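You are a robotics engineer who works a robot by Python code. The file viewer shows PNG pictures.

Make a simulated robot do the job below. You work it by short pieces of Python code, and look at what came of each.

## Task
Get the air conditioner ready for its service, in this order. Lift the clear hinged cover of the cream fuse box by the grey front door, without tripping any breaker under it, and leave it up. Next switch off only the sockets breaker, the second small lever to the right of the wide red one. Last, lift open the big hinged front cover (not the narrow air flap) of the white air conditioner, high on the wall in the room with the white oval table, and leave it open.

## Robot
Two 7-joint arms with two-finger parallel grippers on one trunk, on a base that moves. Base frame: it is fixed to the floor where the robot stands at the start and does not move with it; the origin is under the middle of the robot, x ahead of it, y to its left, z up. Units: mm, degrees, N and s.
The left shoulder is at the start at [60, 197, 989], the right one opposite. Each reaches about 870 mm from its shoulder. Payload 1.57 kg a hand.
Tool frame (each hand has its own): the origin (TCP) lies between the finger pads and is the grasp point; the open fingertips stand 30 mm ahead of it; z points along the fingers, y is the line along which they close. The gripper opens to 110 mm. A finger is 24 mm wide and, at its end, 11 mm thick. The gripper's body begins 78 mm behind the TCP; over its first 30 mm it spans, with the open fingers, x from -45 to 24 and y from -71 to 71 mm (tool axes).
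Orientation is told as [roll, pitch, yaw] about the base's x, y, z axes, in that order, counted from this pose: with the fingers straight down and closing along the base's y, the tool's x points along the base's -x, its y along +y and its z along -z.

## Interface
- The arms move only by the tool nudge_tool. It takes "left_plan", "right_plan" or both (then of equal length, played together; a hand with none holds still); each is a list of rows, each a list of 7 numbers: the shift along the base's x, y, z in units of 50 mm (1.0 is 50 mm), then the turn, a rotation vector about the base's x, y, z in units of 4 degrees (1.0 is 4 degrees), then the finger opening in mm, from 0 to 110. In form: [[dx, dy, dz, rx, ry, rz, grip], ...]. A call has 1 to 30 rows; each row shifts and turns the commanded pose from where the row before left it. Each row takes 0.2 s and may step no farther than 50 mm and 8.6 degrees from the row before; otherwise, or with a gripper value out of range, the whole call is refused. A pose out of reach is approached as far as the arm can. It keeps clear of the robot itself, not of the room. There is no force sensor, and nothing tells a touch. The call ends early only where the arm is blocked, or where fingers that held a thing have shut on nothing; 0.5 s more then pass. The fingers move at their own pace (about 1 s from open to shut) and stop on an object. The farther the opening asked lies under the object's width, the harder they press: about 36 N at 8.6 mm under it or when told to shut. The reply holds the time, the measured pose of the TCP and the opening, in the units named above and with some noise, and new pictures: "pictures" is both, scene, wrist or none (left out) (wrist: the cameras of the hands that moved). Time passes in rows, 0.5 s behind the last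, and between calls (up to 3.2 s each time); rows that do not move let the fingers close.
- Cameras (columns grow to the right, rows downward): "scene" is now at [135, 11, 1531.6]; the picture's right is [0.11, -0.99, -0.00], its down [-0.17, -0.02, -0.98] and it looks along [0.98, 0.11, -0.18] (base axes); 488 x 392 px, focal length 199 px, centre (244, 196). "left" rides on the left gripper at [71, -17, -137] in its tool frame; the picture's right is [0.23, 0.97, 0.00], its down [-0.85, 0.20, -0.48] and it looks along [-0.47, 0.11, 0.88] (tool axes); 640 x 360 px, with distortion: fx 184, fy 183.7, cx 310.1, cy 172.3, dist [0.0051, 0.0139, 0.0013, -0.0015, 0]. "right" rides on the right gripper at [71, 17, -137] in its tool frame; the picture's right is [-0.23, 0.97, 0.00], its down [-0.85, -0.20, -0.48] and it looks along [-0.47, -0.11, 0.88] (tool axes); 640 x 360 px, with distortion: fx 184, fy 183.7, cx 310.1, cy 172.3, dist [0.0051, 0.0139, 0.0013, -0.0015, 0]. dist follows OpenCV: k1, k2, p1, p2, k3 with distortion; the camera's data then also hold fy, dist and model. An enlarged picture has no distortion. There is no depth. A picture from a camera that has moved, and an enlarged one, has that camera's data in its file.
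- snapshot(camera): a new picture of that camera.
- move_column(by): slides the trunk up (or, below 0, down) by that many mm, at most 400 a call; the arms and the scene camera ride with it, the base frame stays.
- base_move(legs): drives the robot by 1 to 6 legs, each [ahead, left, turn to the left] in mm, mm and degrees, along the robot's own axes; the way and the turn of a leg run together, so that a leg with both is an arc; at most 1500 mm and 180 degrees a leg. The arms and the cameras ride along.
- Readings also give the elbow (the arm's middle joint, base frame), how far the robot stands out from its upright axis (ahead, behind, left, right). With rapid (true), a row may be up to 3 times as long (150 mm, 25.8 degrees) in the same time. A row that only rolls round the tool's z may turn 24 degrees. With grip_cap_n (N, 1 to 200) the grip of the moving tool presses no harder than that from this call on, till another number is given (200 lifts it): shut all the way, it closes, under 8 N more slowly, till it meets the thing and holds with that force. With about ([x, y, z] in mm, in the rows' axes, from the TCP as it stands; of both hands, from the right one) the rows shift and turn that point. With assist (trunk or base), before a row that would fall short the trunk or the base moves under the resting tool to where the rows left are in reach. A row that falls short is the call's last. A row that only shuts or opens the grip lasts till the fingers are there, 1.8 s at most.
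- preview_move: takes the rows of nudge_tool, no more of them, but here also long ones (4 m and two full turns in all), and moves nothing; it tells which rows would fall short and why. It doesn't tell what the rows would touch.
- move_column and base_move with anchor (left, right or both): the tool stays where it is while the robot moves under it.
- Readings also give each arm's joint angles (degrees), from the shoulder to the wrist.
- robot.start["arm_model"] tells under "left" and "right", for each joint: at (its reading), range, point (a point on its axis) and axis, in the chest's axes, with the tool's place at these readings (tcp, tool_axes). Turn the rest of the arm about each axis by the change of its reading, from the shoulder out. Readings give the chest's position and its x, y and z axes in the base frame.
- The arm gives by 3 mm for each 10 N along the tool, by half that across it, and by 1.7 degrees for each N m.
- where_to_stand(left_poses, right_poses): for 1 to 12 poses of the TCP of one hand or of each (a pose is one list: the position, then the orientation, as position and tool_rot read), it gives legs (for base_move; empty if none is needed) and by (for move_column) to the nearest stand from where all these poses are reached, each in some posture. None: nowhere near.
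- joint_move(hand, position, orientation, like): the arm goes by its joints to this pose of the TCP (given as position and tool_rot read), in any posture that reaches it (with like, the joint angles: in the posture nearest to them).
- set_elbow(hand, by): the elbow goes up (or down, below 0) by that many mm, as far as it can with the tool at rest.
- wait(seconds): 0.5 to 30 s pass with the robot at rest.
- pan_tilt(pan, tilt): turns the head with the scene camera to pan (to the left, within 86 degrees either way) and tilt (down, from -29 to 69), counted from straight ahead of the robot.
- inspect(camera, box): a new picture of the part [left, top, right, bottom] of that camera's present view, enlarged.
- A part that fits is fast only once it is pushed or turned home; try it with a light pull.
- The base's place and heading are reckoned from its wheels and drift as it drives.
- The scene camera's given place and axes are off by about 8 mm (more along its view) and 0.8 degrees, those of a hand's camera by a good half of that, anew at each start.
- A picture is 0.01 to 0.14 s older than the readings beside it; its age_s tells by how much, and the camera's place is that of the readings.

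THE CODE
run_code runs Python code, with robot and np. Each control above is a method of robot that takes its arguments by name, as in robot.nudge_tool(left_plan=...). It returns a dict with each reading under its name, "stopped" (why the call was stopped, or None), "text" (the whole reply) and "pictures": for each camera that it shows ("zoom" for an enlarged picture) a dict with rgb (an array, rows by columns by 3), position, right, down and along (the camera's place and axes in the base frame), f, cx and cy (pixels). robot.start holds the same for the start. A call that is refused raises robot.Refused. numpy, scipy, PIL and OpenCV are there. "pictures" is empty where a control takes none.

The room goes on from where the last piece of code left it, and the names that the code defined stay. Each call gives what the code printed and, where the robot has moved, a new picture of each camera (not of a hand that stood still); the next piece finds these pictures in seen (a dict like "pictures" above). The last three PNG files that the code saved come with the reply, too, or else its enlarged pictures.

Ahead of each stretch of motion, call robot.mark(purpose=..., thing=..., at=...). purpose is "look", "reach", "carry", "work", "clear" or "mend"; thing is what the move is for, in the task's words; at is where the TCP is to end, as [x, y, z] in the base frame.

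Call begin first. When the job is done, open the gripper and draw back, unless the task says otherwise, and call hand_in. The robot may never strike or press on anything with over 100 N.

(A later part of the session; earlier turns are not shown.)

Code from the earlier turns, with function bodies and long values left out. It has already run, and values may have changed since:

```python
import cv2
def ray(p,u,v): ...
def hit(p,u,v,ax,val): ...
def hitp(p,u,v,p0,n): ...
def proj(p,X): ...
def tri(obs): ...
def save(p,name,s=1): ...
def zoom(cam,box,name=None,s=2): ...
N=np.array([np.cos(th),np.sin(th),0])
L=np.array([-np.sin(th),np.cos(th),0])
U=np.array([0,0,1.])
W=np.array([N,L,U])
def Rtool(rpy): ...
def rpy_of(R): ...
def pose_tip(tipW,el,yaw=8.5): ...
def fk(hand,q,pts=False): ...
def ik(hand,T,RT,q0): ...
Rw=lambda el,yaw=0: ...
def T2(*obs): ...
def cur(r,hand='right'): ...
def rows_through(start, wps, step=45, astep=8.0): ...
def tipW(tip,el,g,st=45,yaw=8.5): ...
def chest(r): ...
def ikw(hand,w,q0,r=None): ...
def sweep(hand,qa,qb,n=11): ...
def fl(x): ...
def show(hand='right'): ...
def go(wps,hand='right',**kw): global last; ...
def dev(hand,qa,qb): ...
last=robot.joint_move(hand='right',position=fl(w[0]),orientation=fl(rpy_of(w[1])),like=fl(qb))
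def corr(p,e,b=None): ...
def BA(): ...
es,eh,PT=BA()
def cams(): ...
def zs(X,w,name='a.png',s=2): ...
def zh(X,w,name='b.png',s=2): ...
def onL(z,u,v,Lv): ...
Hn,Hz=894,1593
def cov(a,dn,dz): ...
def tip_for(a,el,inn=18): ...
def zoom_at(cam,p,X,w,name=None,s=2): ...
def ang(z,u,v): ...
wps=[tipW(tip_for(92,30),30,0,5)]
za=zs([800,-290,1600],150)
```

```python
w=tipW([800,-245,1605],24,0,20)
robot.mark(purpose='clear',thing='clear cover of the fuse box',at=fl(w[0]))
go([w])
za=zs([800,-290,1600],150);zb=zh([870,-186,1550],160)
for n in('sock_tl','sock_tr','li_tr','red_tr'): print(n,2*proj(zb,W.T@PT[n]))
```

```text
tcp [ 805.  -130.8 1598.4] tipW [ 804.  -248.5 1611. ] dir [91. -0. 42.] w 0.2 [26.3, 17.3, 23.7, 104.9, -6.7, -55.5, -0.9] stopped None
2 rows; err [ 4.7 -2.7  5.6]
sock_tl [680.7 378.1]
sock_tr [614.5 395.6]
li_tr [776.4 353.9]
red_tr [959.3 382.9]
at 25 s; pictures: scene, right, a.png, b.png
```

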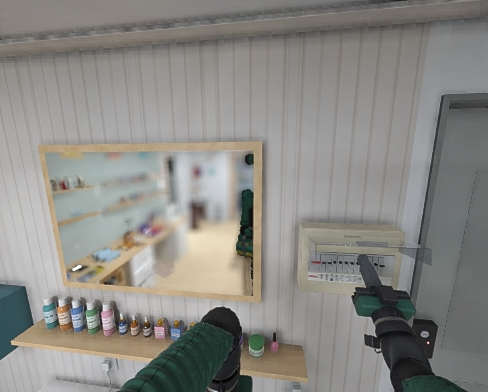

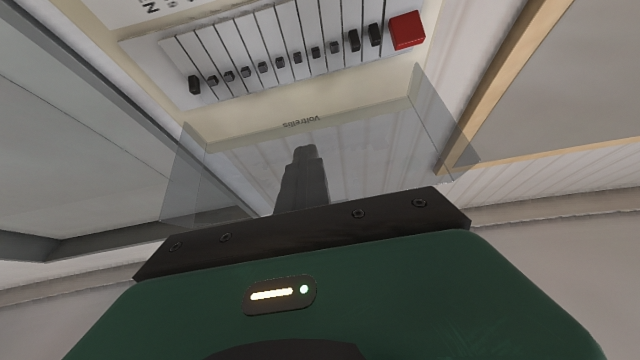

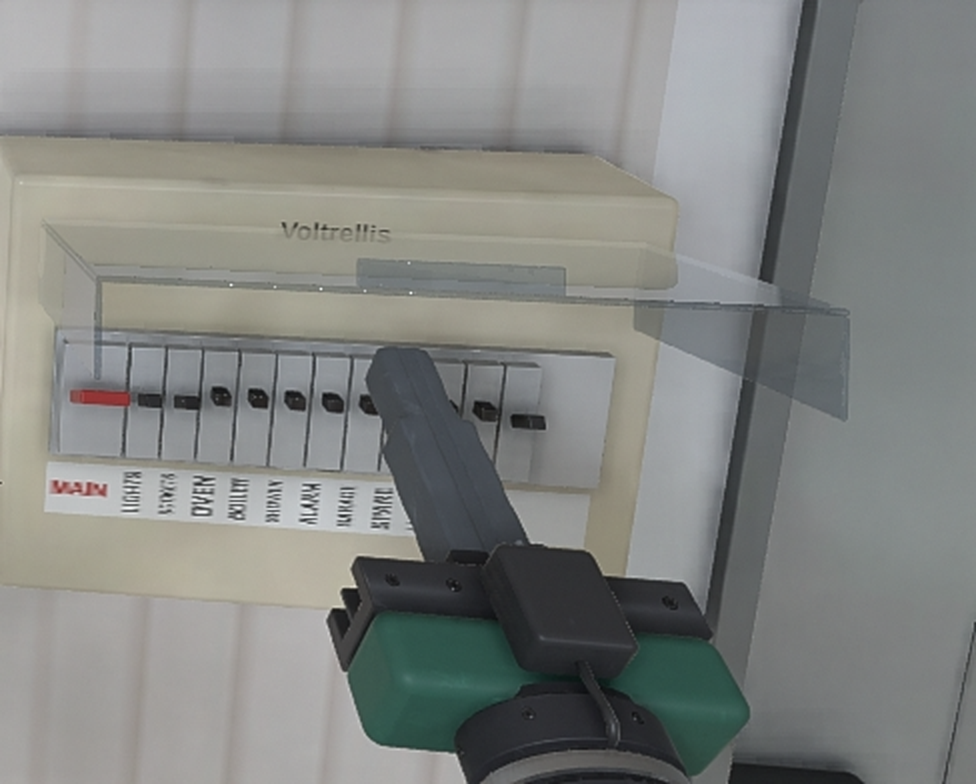

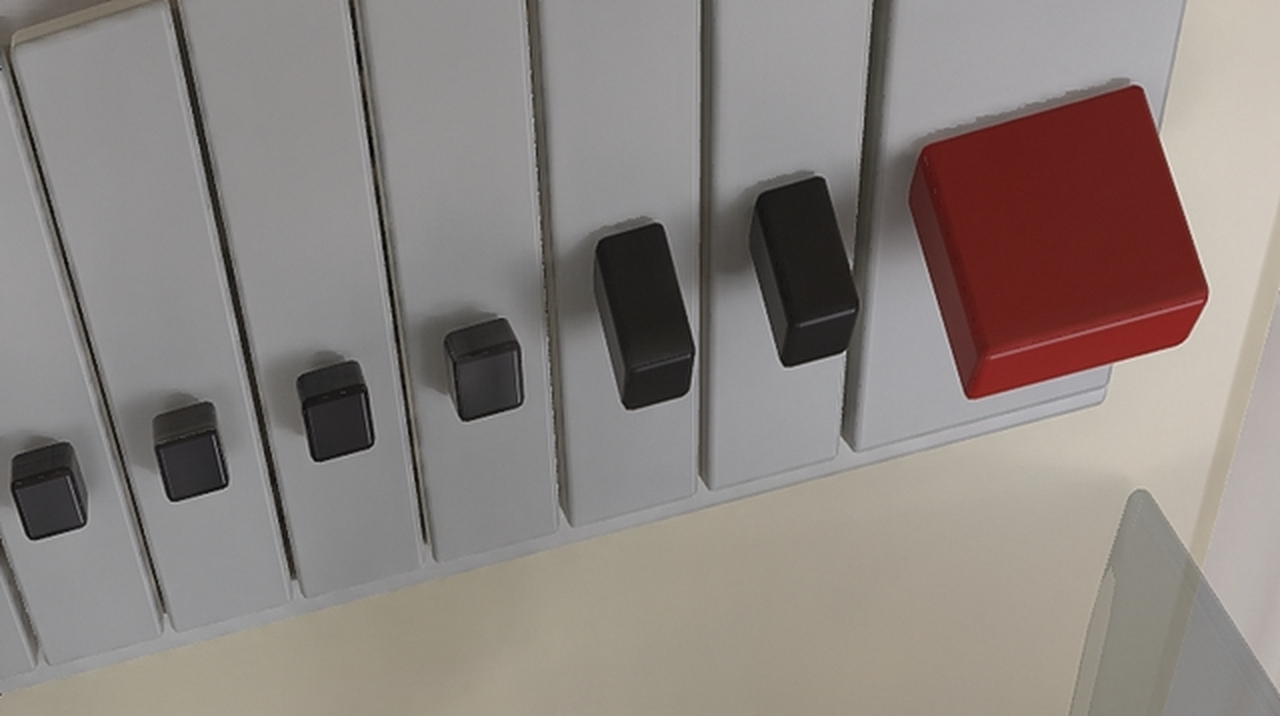

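```python
zb1=zb
wps=[tipW([818,-195,1582],15,90,22),tipW([850,-137,1574],10,90,18)]
robot.mark(purpose='reach',thing='sockets breaker',at=fl(wps[-1][0]))
go(wps)
za=zs([865,-186,1560],50);zb=zh([865,-186,1555],130)
for n in('sock_tl','sock_tr','li_tr','red_tr'): print(n,2*proj(zb,W.T@PT[n]),2*proj(za,W.T@PT[n]))
p,R=cur(last);g=last['right_width']/2
for dx in(12,-12):
  for dy in (-g,-g-11): X=p+R@[dx,dy,30];print(dx,dy,W@X,2*proj(zb,X),2*proj(za,X))
```

```text
tcp [ 832.5  -14.8 1569.6] tipW [ 850.7 -137.6 1574.7] dir [99.  0. 17.] w 89.4 [12.4, 20.7, 26.5, 94.5, 18.1, -36.5, -26.4] stopped None
7 rows; err [ 0.8 -0.6  0.8]
sock_tl [682.4 336.2] [471.5 416.4]
sock_tr [613.7 350.9] [518.7 419.3]
li_tr [780.8 316.4] [405.2 412.9]
red_tr [952.7 358. ] [310.5 409.1]
12 -44.7 [ 852.9 -182.3 1563.1] [684.9 482.1] [502.2 423.4]
12 -55.7 [ 852.9 -193.3 1563.2] [581.  505.3] [572.9 427.2]
-12 -44.7 [ 848.9 -182.2 1586.8] [764.6 688.5] [519.3 300.5]
-12 -55.7 [ 848.9 -193.2 1586.8] [666.2 708.9] [590.9 304. ]
at 27 s; pictures: scene, right, a.png, b.png
```

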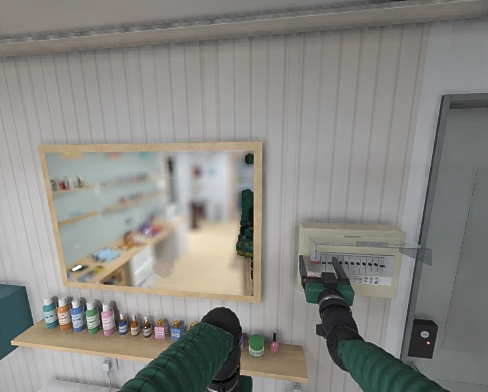

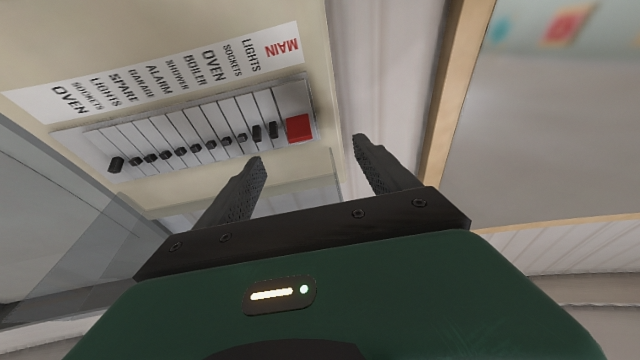

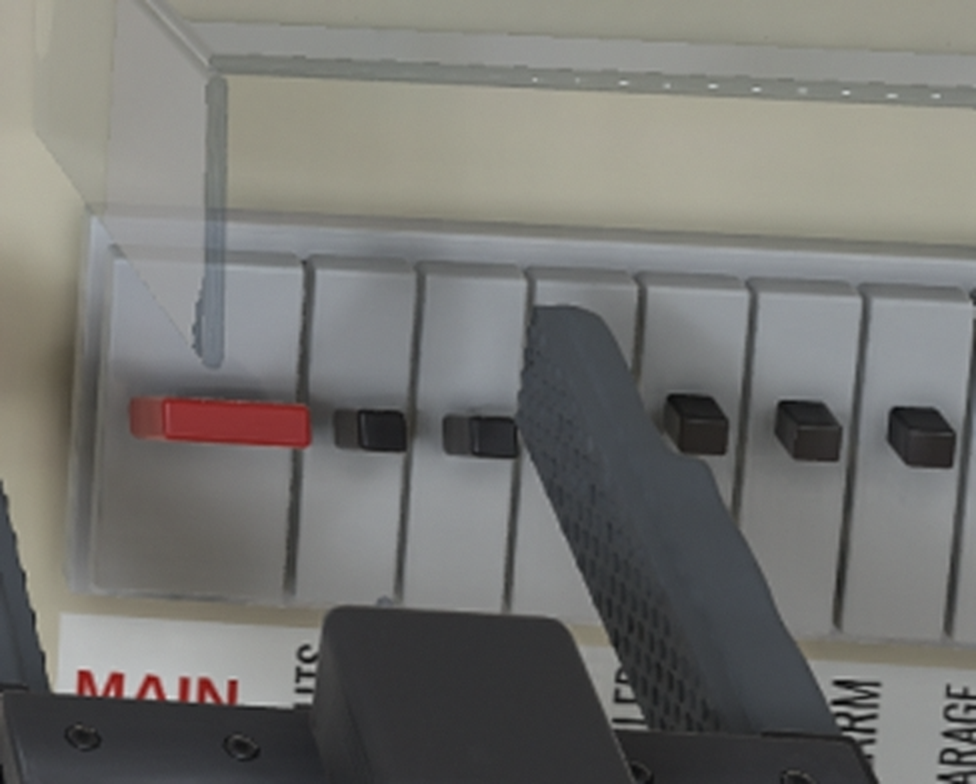

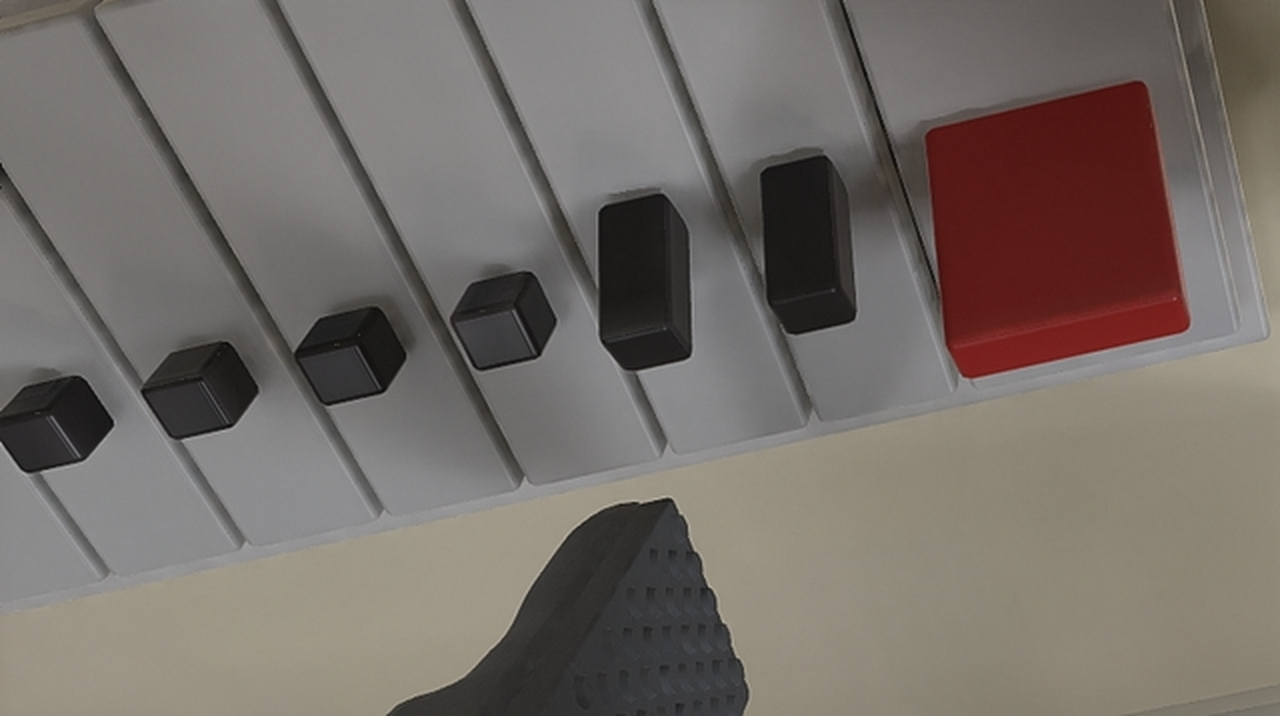

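```python
print('sock_tl',*T2((za,472,416),(zb,692,359)),*T2((za,472,416),(zb,692,359),(zb1,690,394)))
print('sock_tr',*T2((za,518,419),(zb,626,373)))
print('sock_front_l',*T2((za,470,456),(zb,667,327)))
print('li_tr',*T2((za,405,413),(zb,788,336)))
print('sock_base_l',*T2((za,442,452),(zb,665,193)))
print('stub2_tl',*T2((za,681,421),(zb,381,395)))
print('finger low inner',*T2((za,516,414),(zb,672,498)),'up inner',*T2((za,533,306),(zb,748,685)))
```

```text
sock_tl [ 866.8 -181.7 1556.8] [0.1, 0.1] [ 867.3 -181.9 1556.6] [0.1, 0.4, 0.3]
sock_tr [ 866.9 -189.  1556.8] [0.2, 0.2]
sock_front_l [ 863.5 -181.2 1551.3] [0.3, 0.3]
li_tr [ 866.8 -171.1 1556.6] [0.0, 0.0]
sock_base_l [ 878.9 -181.3 1543.5] [0.2, 0.2]
stub2_tl [ 872.1 -217.  1555.4] [0.2, 0.2]
finger low inner [ 853.2 -184.4 1564.7] [0.0, 0.0] up inner [ 848.9 -184.1 1586. ] [0.3, 0.3]
at 27 s; pictures: none, as the robot has not moved
```

```python
p,R=cur(last);t0=W@(p+30*R[:,2])
wps=[tipW(t0+[18,3.3,-2],10,90,9),tipW(t0+[18.3,3.3,-5],10,90,5),tipW(t0+[18.3,3.3,-21],10,90,4.2)]
robot.mark(purpose='work',thing='sockets breaker',at=fl(wps[-1][0]))
go(wps)
za=zs([865,-186,1560],50);zb=zh([865,-186,1550],130)
```

```text
tcp [ 849.5   -8.9 1546.9] tipW [ 868.4 -134.3 1552.1] dir [98.  0. 17.] w 89.4 [11.1, 25.4, 26.1, 92.2, 16.9, -39.2, -26.3] stopped None
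8 rows; err [-0.6 -0.2 -1.5]
at 29 s; pictures: scene, right, a.png, b.png
```

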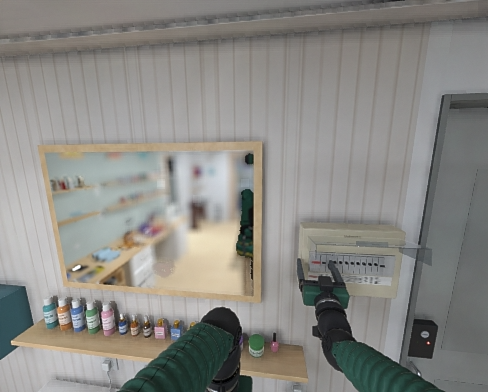

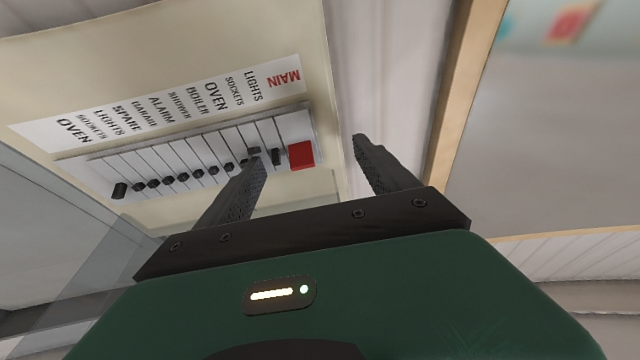

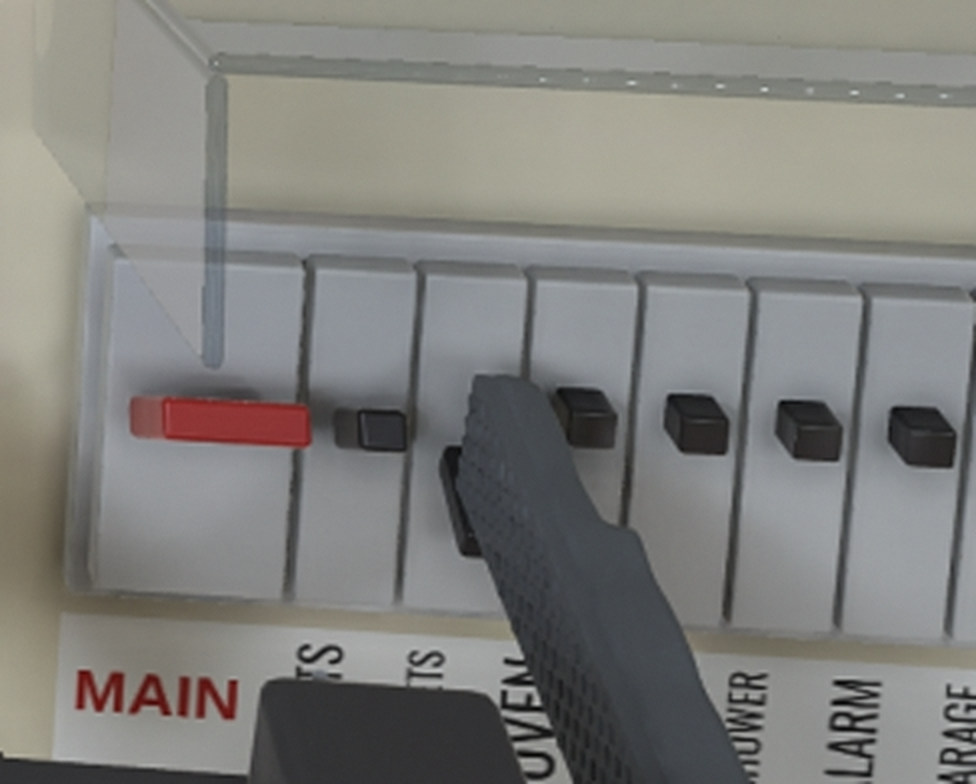

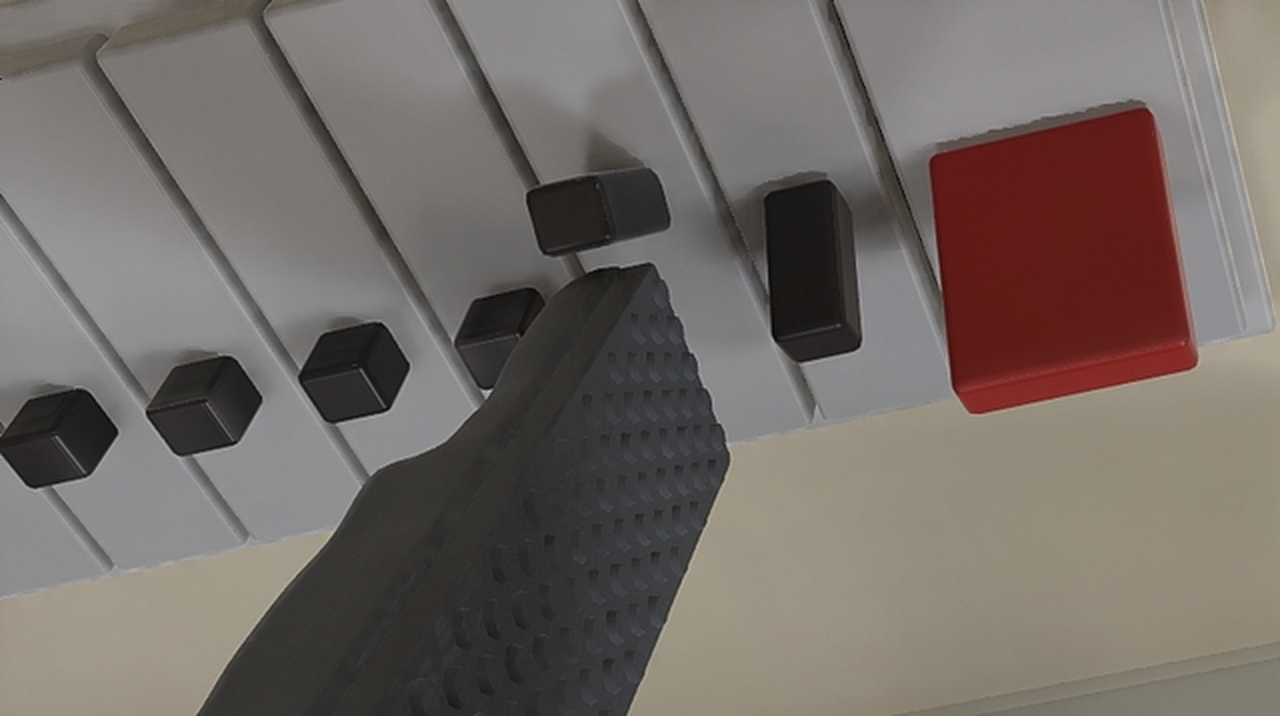

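```python
q=last['right_joint angles']
for tip,el in [([835,-135,1552],10),([760,-160,1500],18),([680,-190,1480],30),([610,-200,1500],42)]:
    q,e=ikw('right',tipW(tip,el,0),q);print(tip,q,round(e,1),fk('right',q,1)[2][3],fk('right',q,1)[2][5])
wps=[tipW([838,-134.5,1553],10,90,16),tipW([760,-160,1500],18,90),tipW([680,-190,1480],30,0),tipW([620,-200,1500],40,0)]
print(robot.preview_move(right_plan=rows_through(cur(last),wps))['text'])
```

```text
[835, -135, 1552] [ 12.7  20.   26.6 100.5  16.5 -41.8 -23.6] 0.0 [ 194.2 -211.   282.4] [ 472.5 -130.8  167.8]
[760, -160, 1500] [ 16.3  18.   25.9 122.8   6.3 -68.3 -12.4] 0.0 [ 183.6 -217.4  286.9] [ 406.8 -155.5   78.7]
[680, -190, 1480] [ 19.   22.2  22.9 137.3  -2.  -98.   -8.9] 0.0 [ 202.2 -231.7  276.6] [ 350.  -185.3    6.4]
[610, -200, 1500] [  50.5   36.7   54.4  144.6  -22.4 -114.   -30.8] 0.0 [ 208.8 -334.5  238.2] [ 313.6 -195.1  -19.9]
every row is in reach
at 29 s; pictures: scene
```

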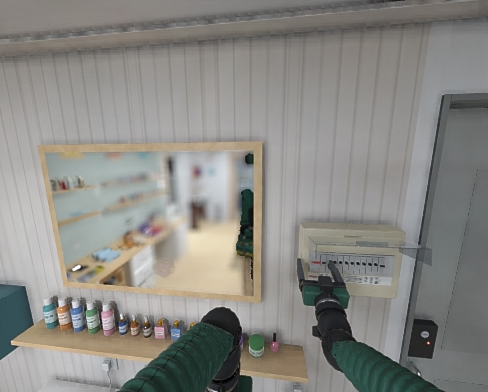

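```python
wps=[tipW([838,-134.5,1553],10,90,16),tipW([760,-160,1500],18,45),tipW([668,-185,1490],33,0)]
robot.mark(purpose='clear',thing='sockets breaker',at=fl(wps[-1][0]))
go(wps)
za=zs([850,-270,1560],140);zb=zh([865,-256,1560],200)
```

```text
tcp [ 662.2  -87.5 1476.4] tipW [ 667.2 -184.5 1492.7] dir [84. -0. 54.] w 0.0 [17.2, 21.3, 22.7, 138.6, -0.7, -101.7, -9.2] stopped None
8 rows; err [-0.9  0.5  2.7]
at 32 s; pictures: scene, right, a.png, b.png
```

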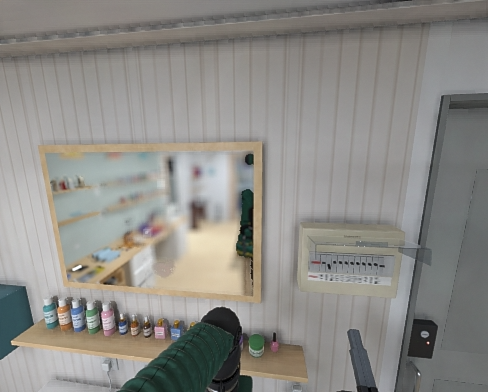

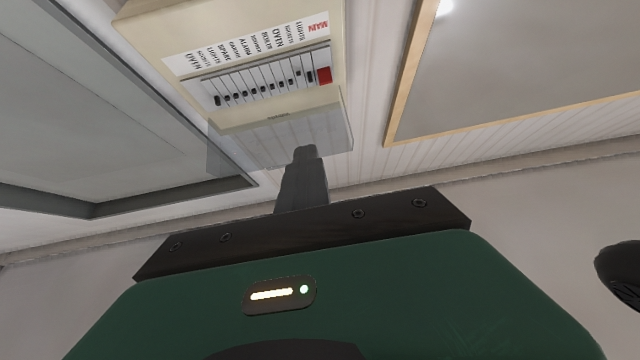

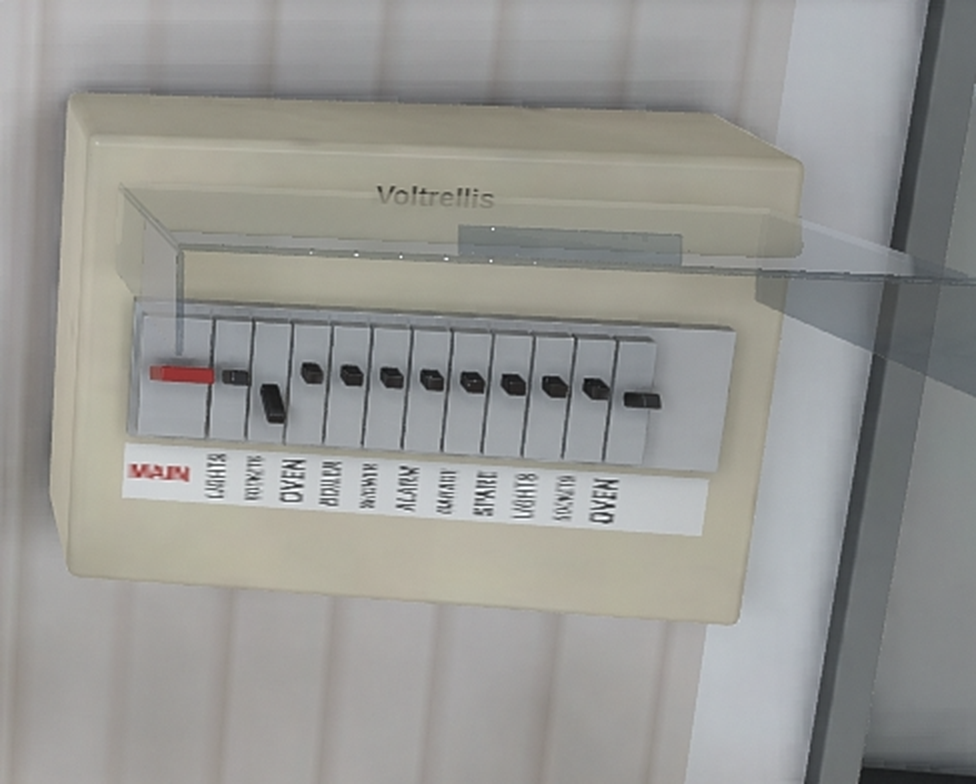

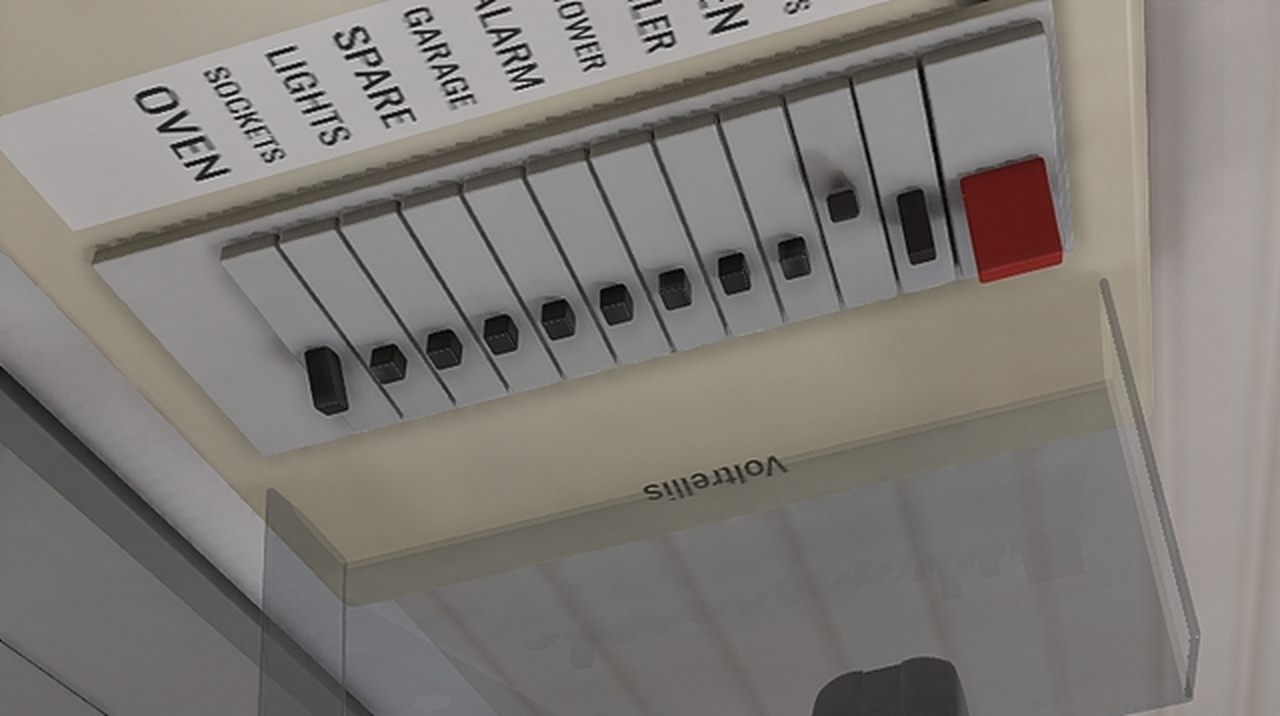

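```python
robot.mark(purpose='look',thing='room with the white oval table',at=fl(cur(last)[0]))
last=robot.pan_tilt(pan=-86,tilt=25);sR=corr(last['pictures']['scene'],es);save(sR,'a.png',2.5)
```

```text
at 34 s; pictures: scene, a.png
```

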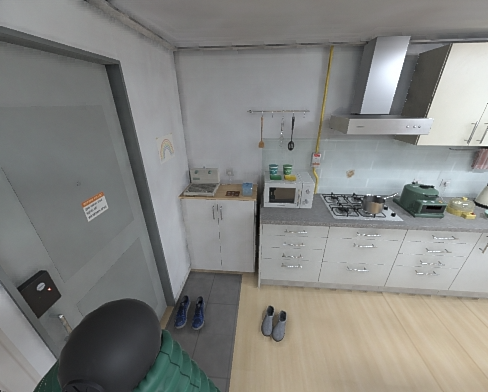

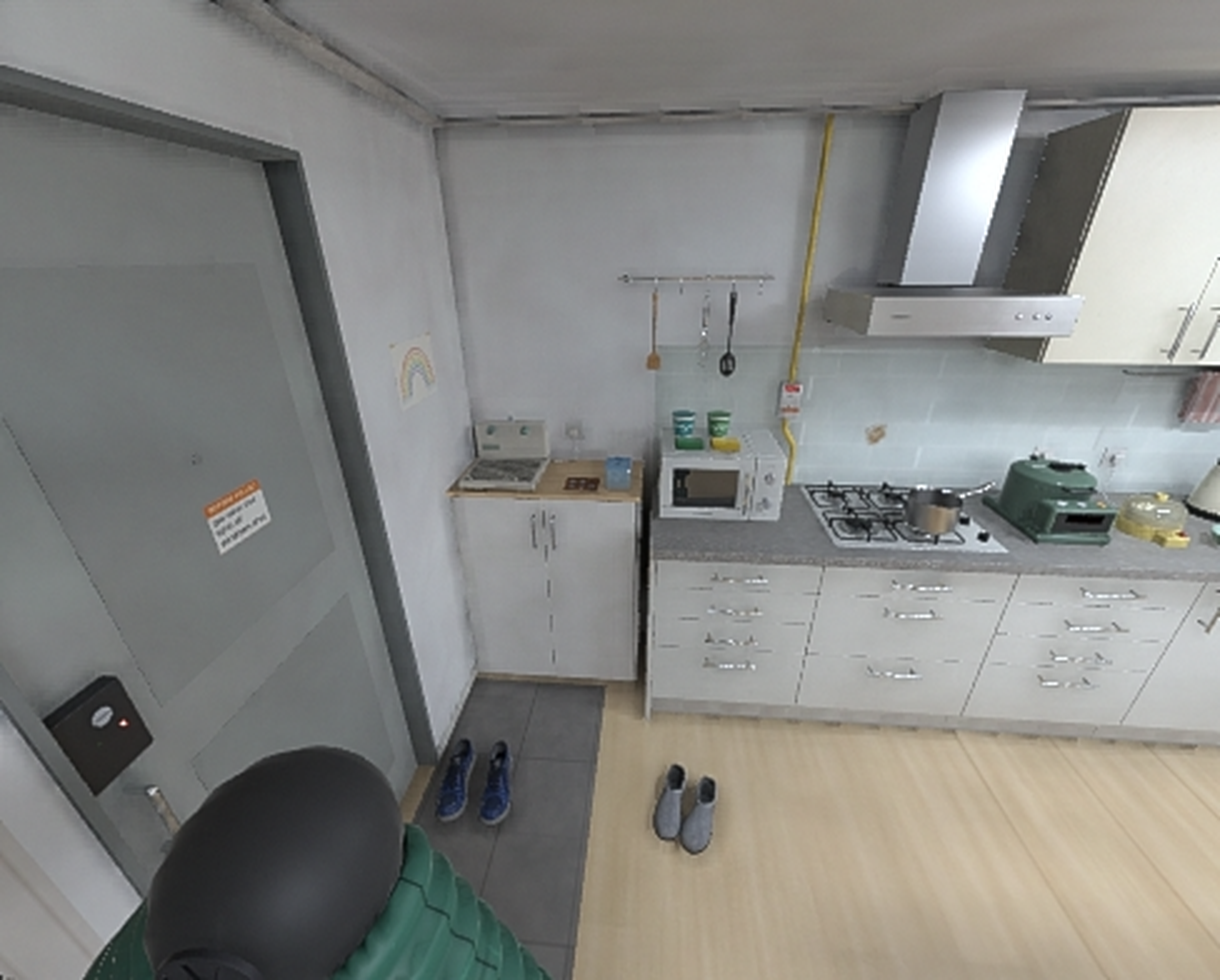

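```python
def base_pose(r=None):
    return np.array((r or last)['robot x, y, heading'],float)
def after_legs(legs,hand='right'):
    x,y,h=base_pose();p=cur(last,hand)[0];c,s_=np.cos(np.radians(h)),np.sin(np.radians(h))
    loc=np.array([c*(p[0]-x)+s_*(p[1]-y),-s_*(p[0]-x)+c*(p[1]-y)])
    for a,l,t in legs:
        for i in range(50):
            hh=np.radians(h+t/100);x+=(a*np.cos(hh)-l*np.sin(hh))/50;y+=(a*np.sin(hh)+l*np.cos(hh))/50;h+=t/50
    c,s_=np.cos(np.radians(h)),np.sin(np.radians(h))
    return fl([x+c*loc[0]-s_*loc[1],y+s_*loc[0]+c*loc[1],p[2]]),np.array([x,y,h])
def drive(legs,purpose='reach',thing='front cover of the air conditioner'):
    global last
    at,exp=after_legs(legs);robot.mark(purpose=purpose,thing=thing,at=at)
    last=robot.base_move(legs=[fl(l) for l in legs]);b=base_pose()
    print('base',b,'exp',exp,'W',W@[b[0],b[1],0],b[2]-8.5,last['stopped'],last['stands out'])
    for l in last['text'].split('\n'):
        if 'bump' in l or 'block' in l: print(l)
    return corr(last['pictures']['scene'],es)
sA=drive([[-180,0,0],[0,0,-90]]);save(sA,'a.png',2.5)
```

```text
base [-91.2 -24.6 -81.6] exp [-85.3 -24.  -81. ] W [-93.8 -10.8   0. ] -90.1 None [583.0, 327.0, 309.0, 296.0]
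at 39 s; pictures: scene, right, left, a.png
```

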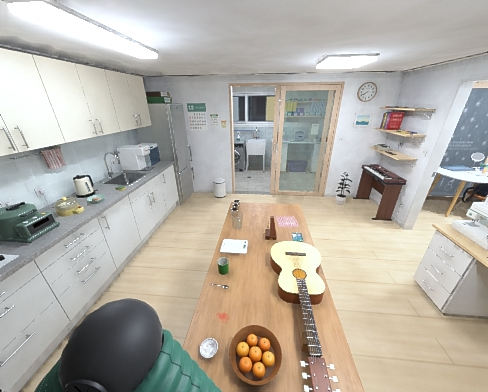

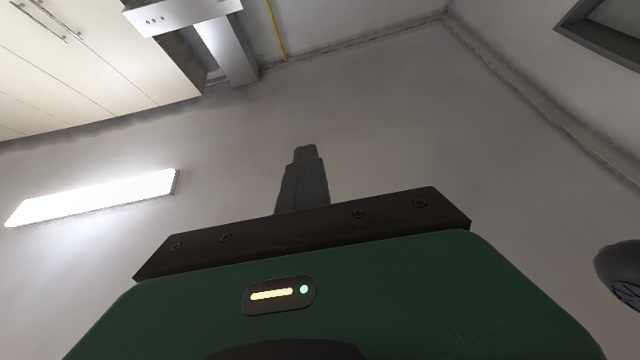

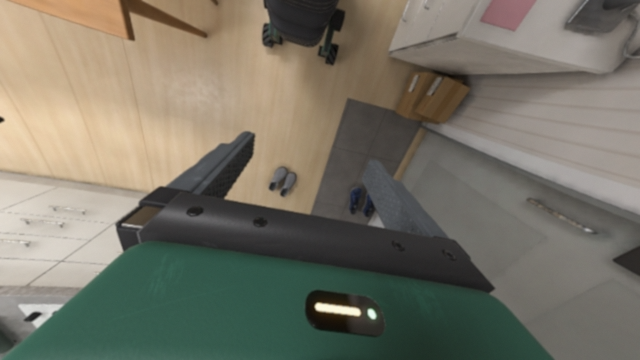

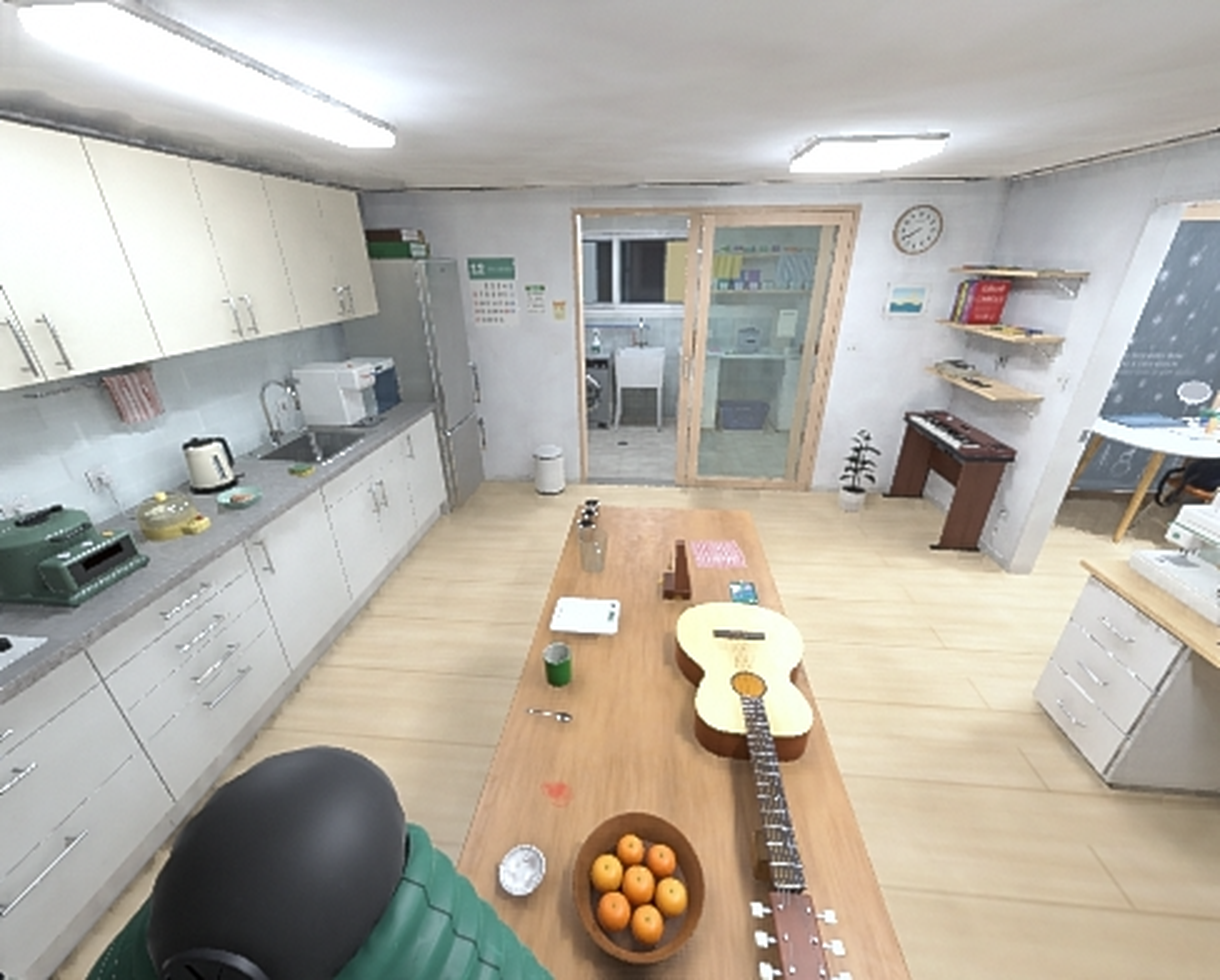

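```python
def F(p,u,v,z=0,sc=2.5): return (W@hit(p,u/sc,v/sc,2,z))[:2]
for n,a in dict(tab_fl=(577,506,740),tab_fr=(751,510,740),tab_nr=(910,978,740),tab_nl=(460,860,740),desk_far=(1035,698,0),desk_near=(1110,786,0),desktop=(1081,562,740),jamb=(1010,572,0),jamb2=(1030,573,0),piano=(930,549,0),wall=(810,491,0),ovalleg=(1118,540,0),curt=(1075,495,0),kit=(300,680,0)).items(): print(n,F(sA,*a))
lA=seen['left']
for a in [(133,39,740),(207,36,0),(216,3,0),(390,56,0)]: print(a,F(lA,*a,sc=1))
for a in [(615,113,757),(537,106,0),(585,35,0)]: pass
def ortho(ps,name,z=0,nr=(-5000,1200),lr=(-2200,5500),res=7):
    ns=np.arange(nr[1],nr[0],-res);ls=np.arange(lr[1],lr[0],-res)
    LL,NN=np.meshgrid(ls,ns);X=NN[...,None]*N+LL[...,None]*L+z*U
    out=np.zeros(LL.shape+(3,),np.uint8)
    for p in ps:
        q=X-p['position'];zz=q@p['along'];u=p['cx']+p['f']*(q@p['right'])/zz;v=p['cy']+p['f']*(q@p['down'])/zz
        H,Wd=p['rgb'].shape[:2];m=(zz>0)&(u>=0)&(u<Wd)&(v>=0)&(v<H)
        im=cv2.remap(p['rgb'],(u-.5).astype(np.float32),(v-.5).astype(np.float32),cv2.INTER_LINEAR);out[m]=im[m]
    for n in range(-10000,10000,500):
        if nr[0]<n<nr[1]: y=int((nr[1]-n)/res);cv2.line(out,(0,y),(out.shape[1],y),(0,120,255),1);cv2.putText(out,str(n),(2,y-2),0,.4,(255,0,0))
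        if lr[0]<n<lr[1]: x=int((lr[1]-n)/res);cv2.line(out,(x,0),(x,out.shape[0]),(0,120,255),1);cv2.putText(out,str(n),(x+2,12),0,.4,(255,0,0))
    b=base_pose();c=W@[b[0],b[1],0];cv2.circle(out,(int((lr[1]-c[1])/res),int((nr[1]-c[0])/res)),int(400/res),(0,255,0),2)
    save(out,name)
ortho([sR,sA],'a.png')
zoom('scene',[388,60,488,240],'b.png',2)
```

```text
tab_fl [-2378.2  -413.5]
tab_fr [-2397.3   435.6]
tab_nr [-661.3  412.6]
tab_nl [-776.2 -419.5]
desk_far [-2035.8  1744. ]
desk_near [-1613.1  1743.2]
desktop [-2036.3  1669.1]
jamb [-3091.5  2271.4]
jamb2 [-3089.4  2391.1]
piano [-3342.4  1898. ]
wall [-4249.7  1330.1]
ovalleg [-3568.2  3285.6]
curt [-4328.6  3536.4]
kit [-1866.8 -1726.7]
(133, 39, 740) [-582.3 -418.6]
(207, 36, 0) [-701.3 -328.4]
(216, 3, 0) [-639.3 -151.7]
(390, 56, 0) [ 502.2 -157.5]
at 39 s; pictures: a.png, b.png
```

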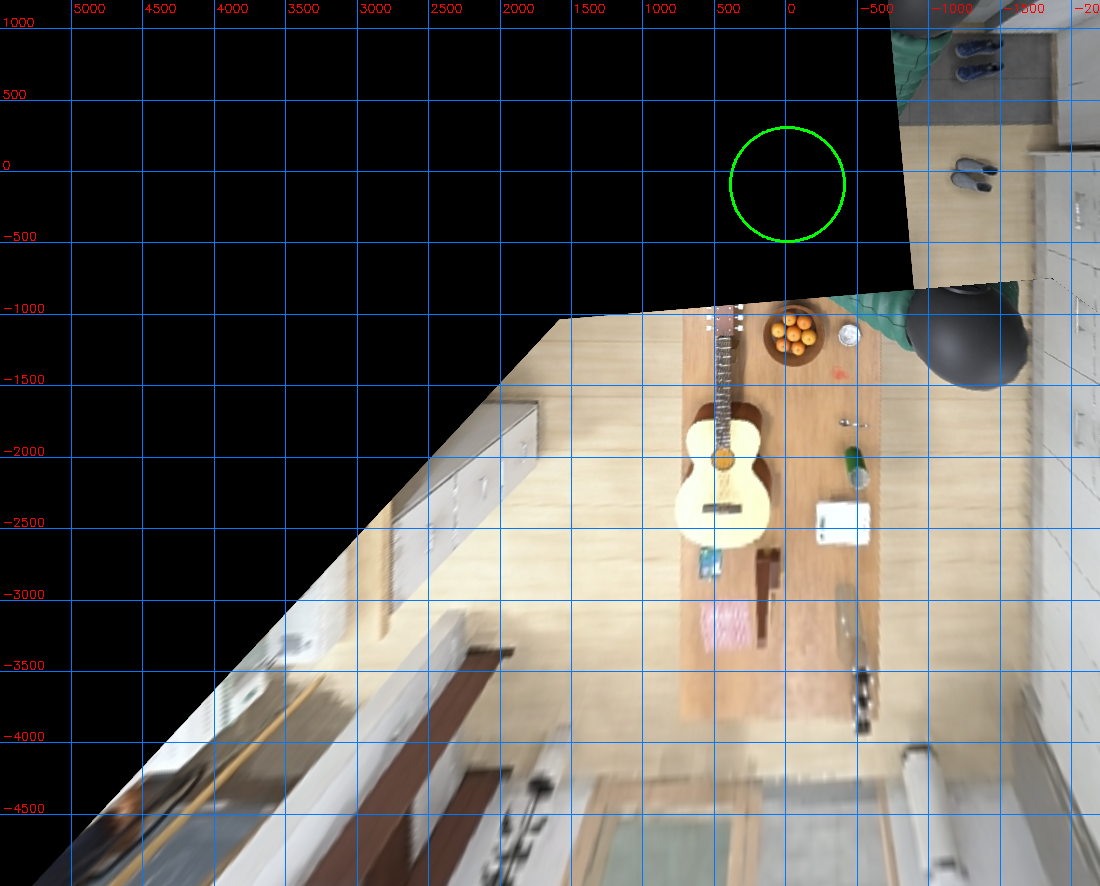

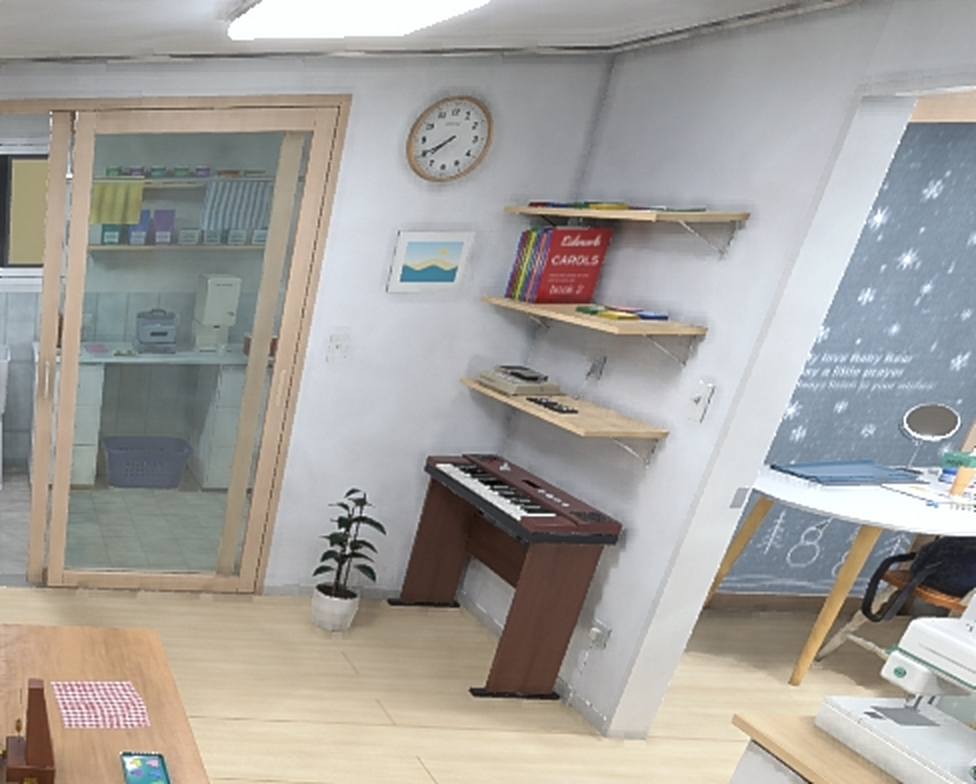

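```python
print('door top',W@hitp(sA,1160/2.5,206/2.5,N*-3090,N))
sB=drive([[0,0,-90]]);save(sB,'a.png',2.5)
ortho([sR,sA,sB],'b.png')
```

```text
door top [-3090.   2283.6  2054.3]
base [ -90.8  -18.9 -172.1] exp [ -91.2  -24.6 -171.6] W [-92.6  -5.3   0. ] -180.6 None [583.0, 317.0, 309.0, 300.0]
at 43 s; pictures: scene, right, left, a.png, b.png
```

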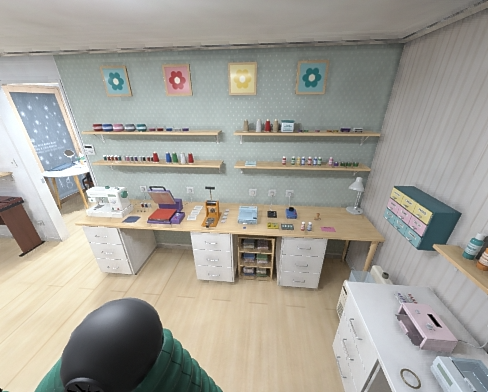

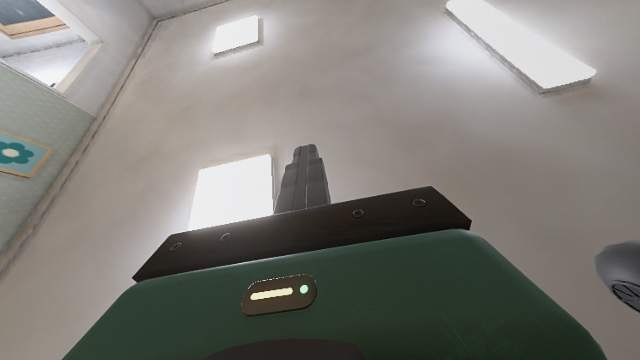

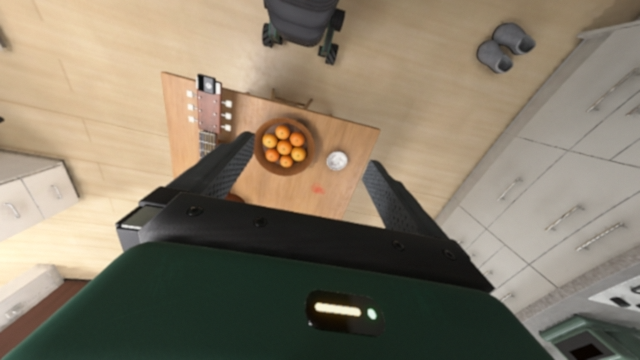

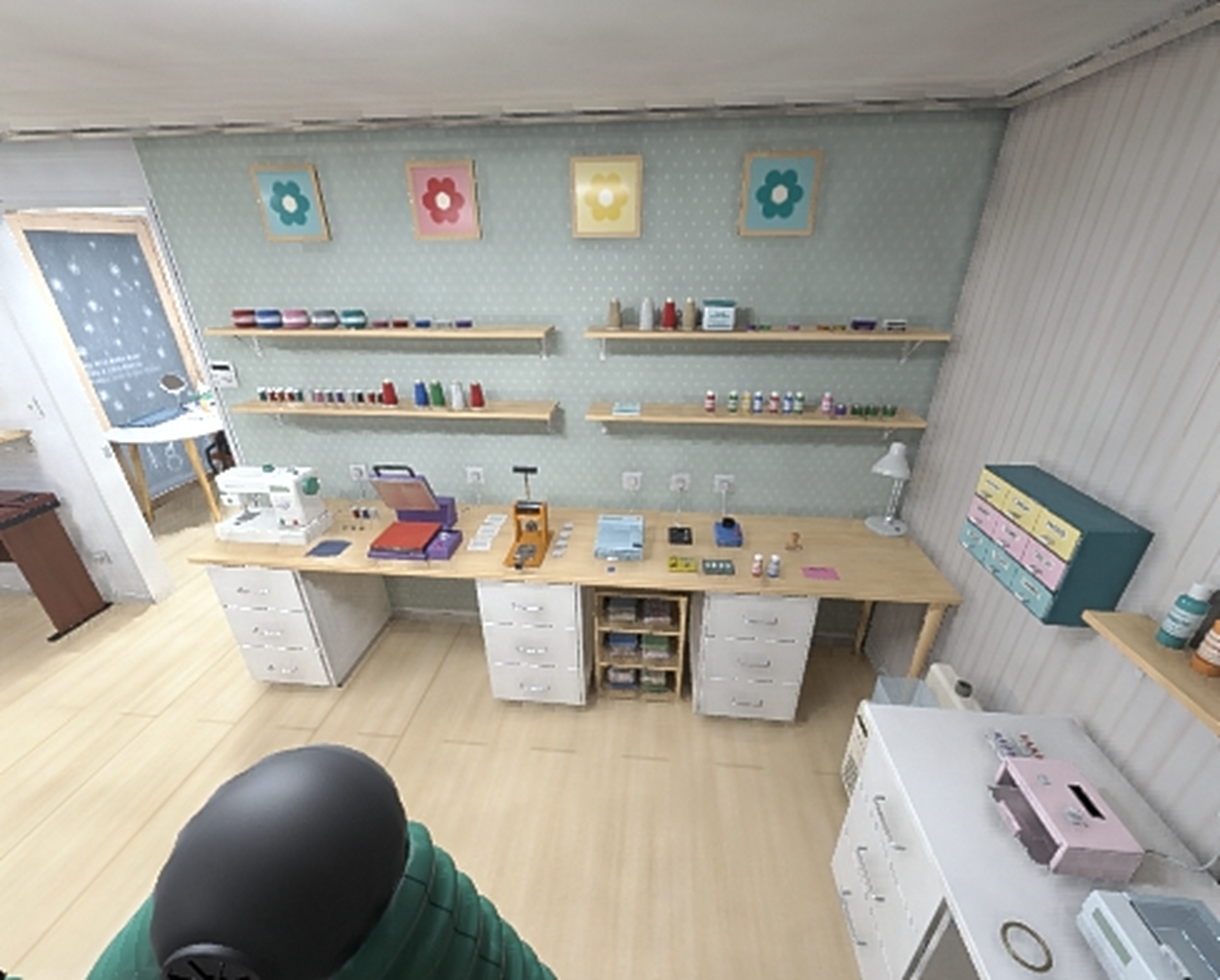

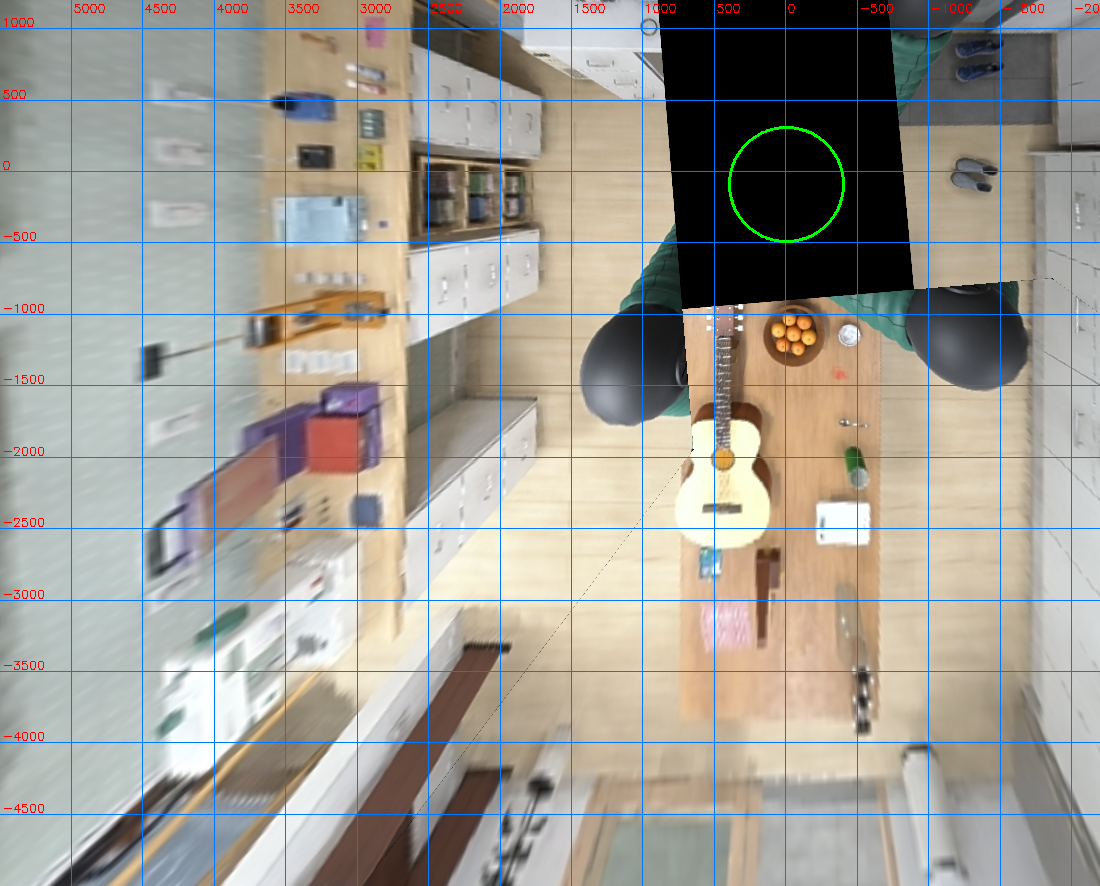

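```python
print('near jamb',W@hitp(sB,146/2.5,209/2.5,L*2270,L),'far',W@hitp(sB,2/2.5,212/2.5,L*2390,L),F(sB,152,603))
def legs_to(pts,start=None):
    x,y,h=base_pose() if start is None else start;legs=[]
    for n,l,hw in pts:
        T=W.T@[n,l,0];t=(hw+8.5-h+180)%360-180;hm=np.radians(h+t/2);k=1 if abs(t)<1e-3 else np.radians(t/2)/np.sin(np.radians(t/2))
        dx,dy=T[0]-x,T[1]-y
        legs.append([round(k*(dx*np.cos(hm)+dy*np.sin(hm)),1),round(k*(-dx*np.sin(hm)+dy*np.cos(hm)),1),round(t,1)]);x,y,h=T[0],T[1],h+t
    return legs
lg=legs_to([(-95,820,180),(-400,1050,180),(-1550,1050,180),(-2630,1100,180)]);print(np.array(lg))
sC=drive(lg);save(sC,'a.png',2.5)
```

```text
near jamb [-2221.1  2270.   2046.2] far [-3026.9  2390.   2054.1] [-3081.1  2275.1]
[[   6.7 -825.3    0.6]
 [ 305.  -230.     0. ]
 [1150.    -0.     0. ]
 [1080.   -50.     0. ]]
base [-2811.3   612.8  -167.9] exp [-2763.7   699.2  -171.5] W [-2689.8  1021.6     0. ] -176.4 None [581.0, 317.0, 306.0, 293.0]
at 60 s; pictures: scene, right, left, a.png
```

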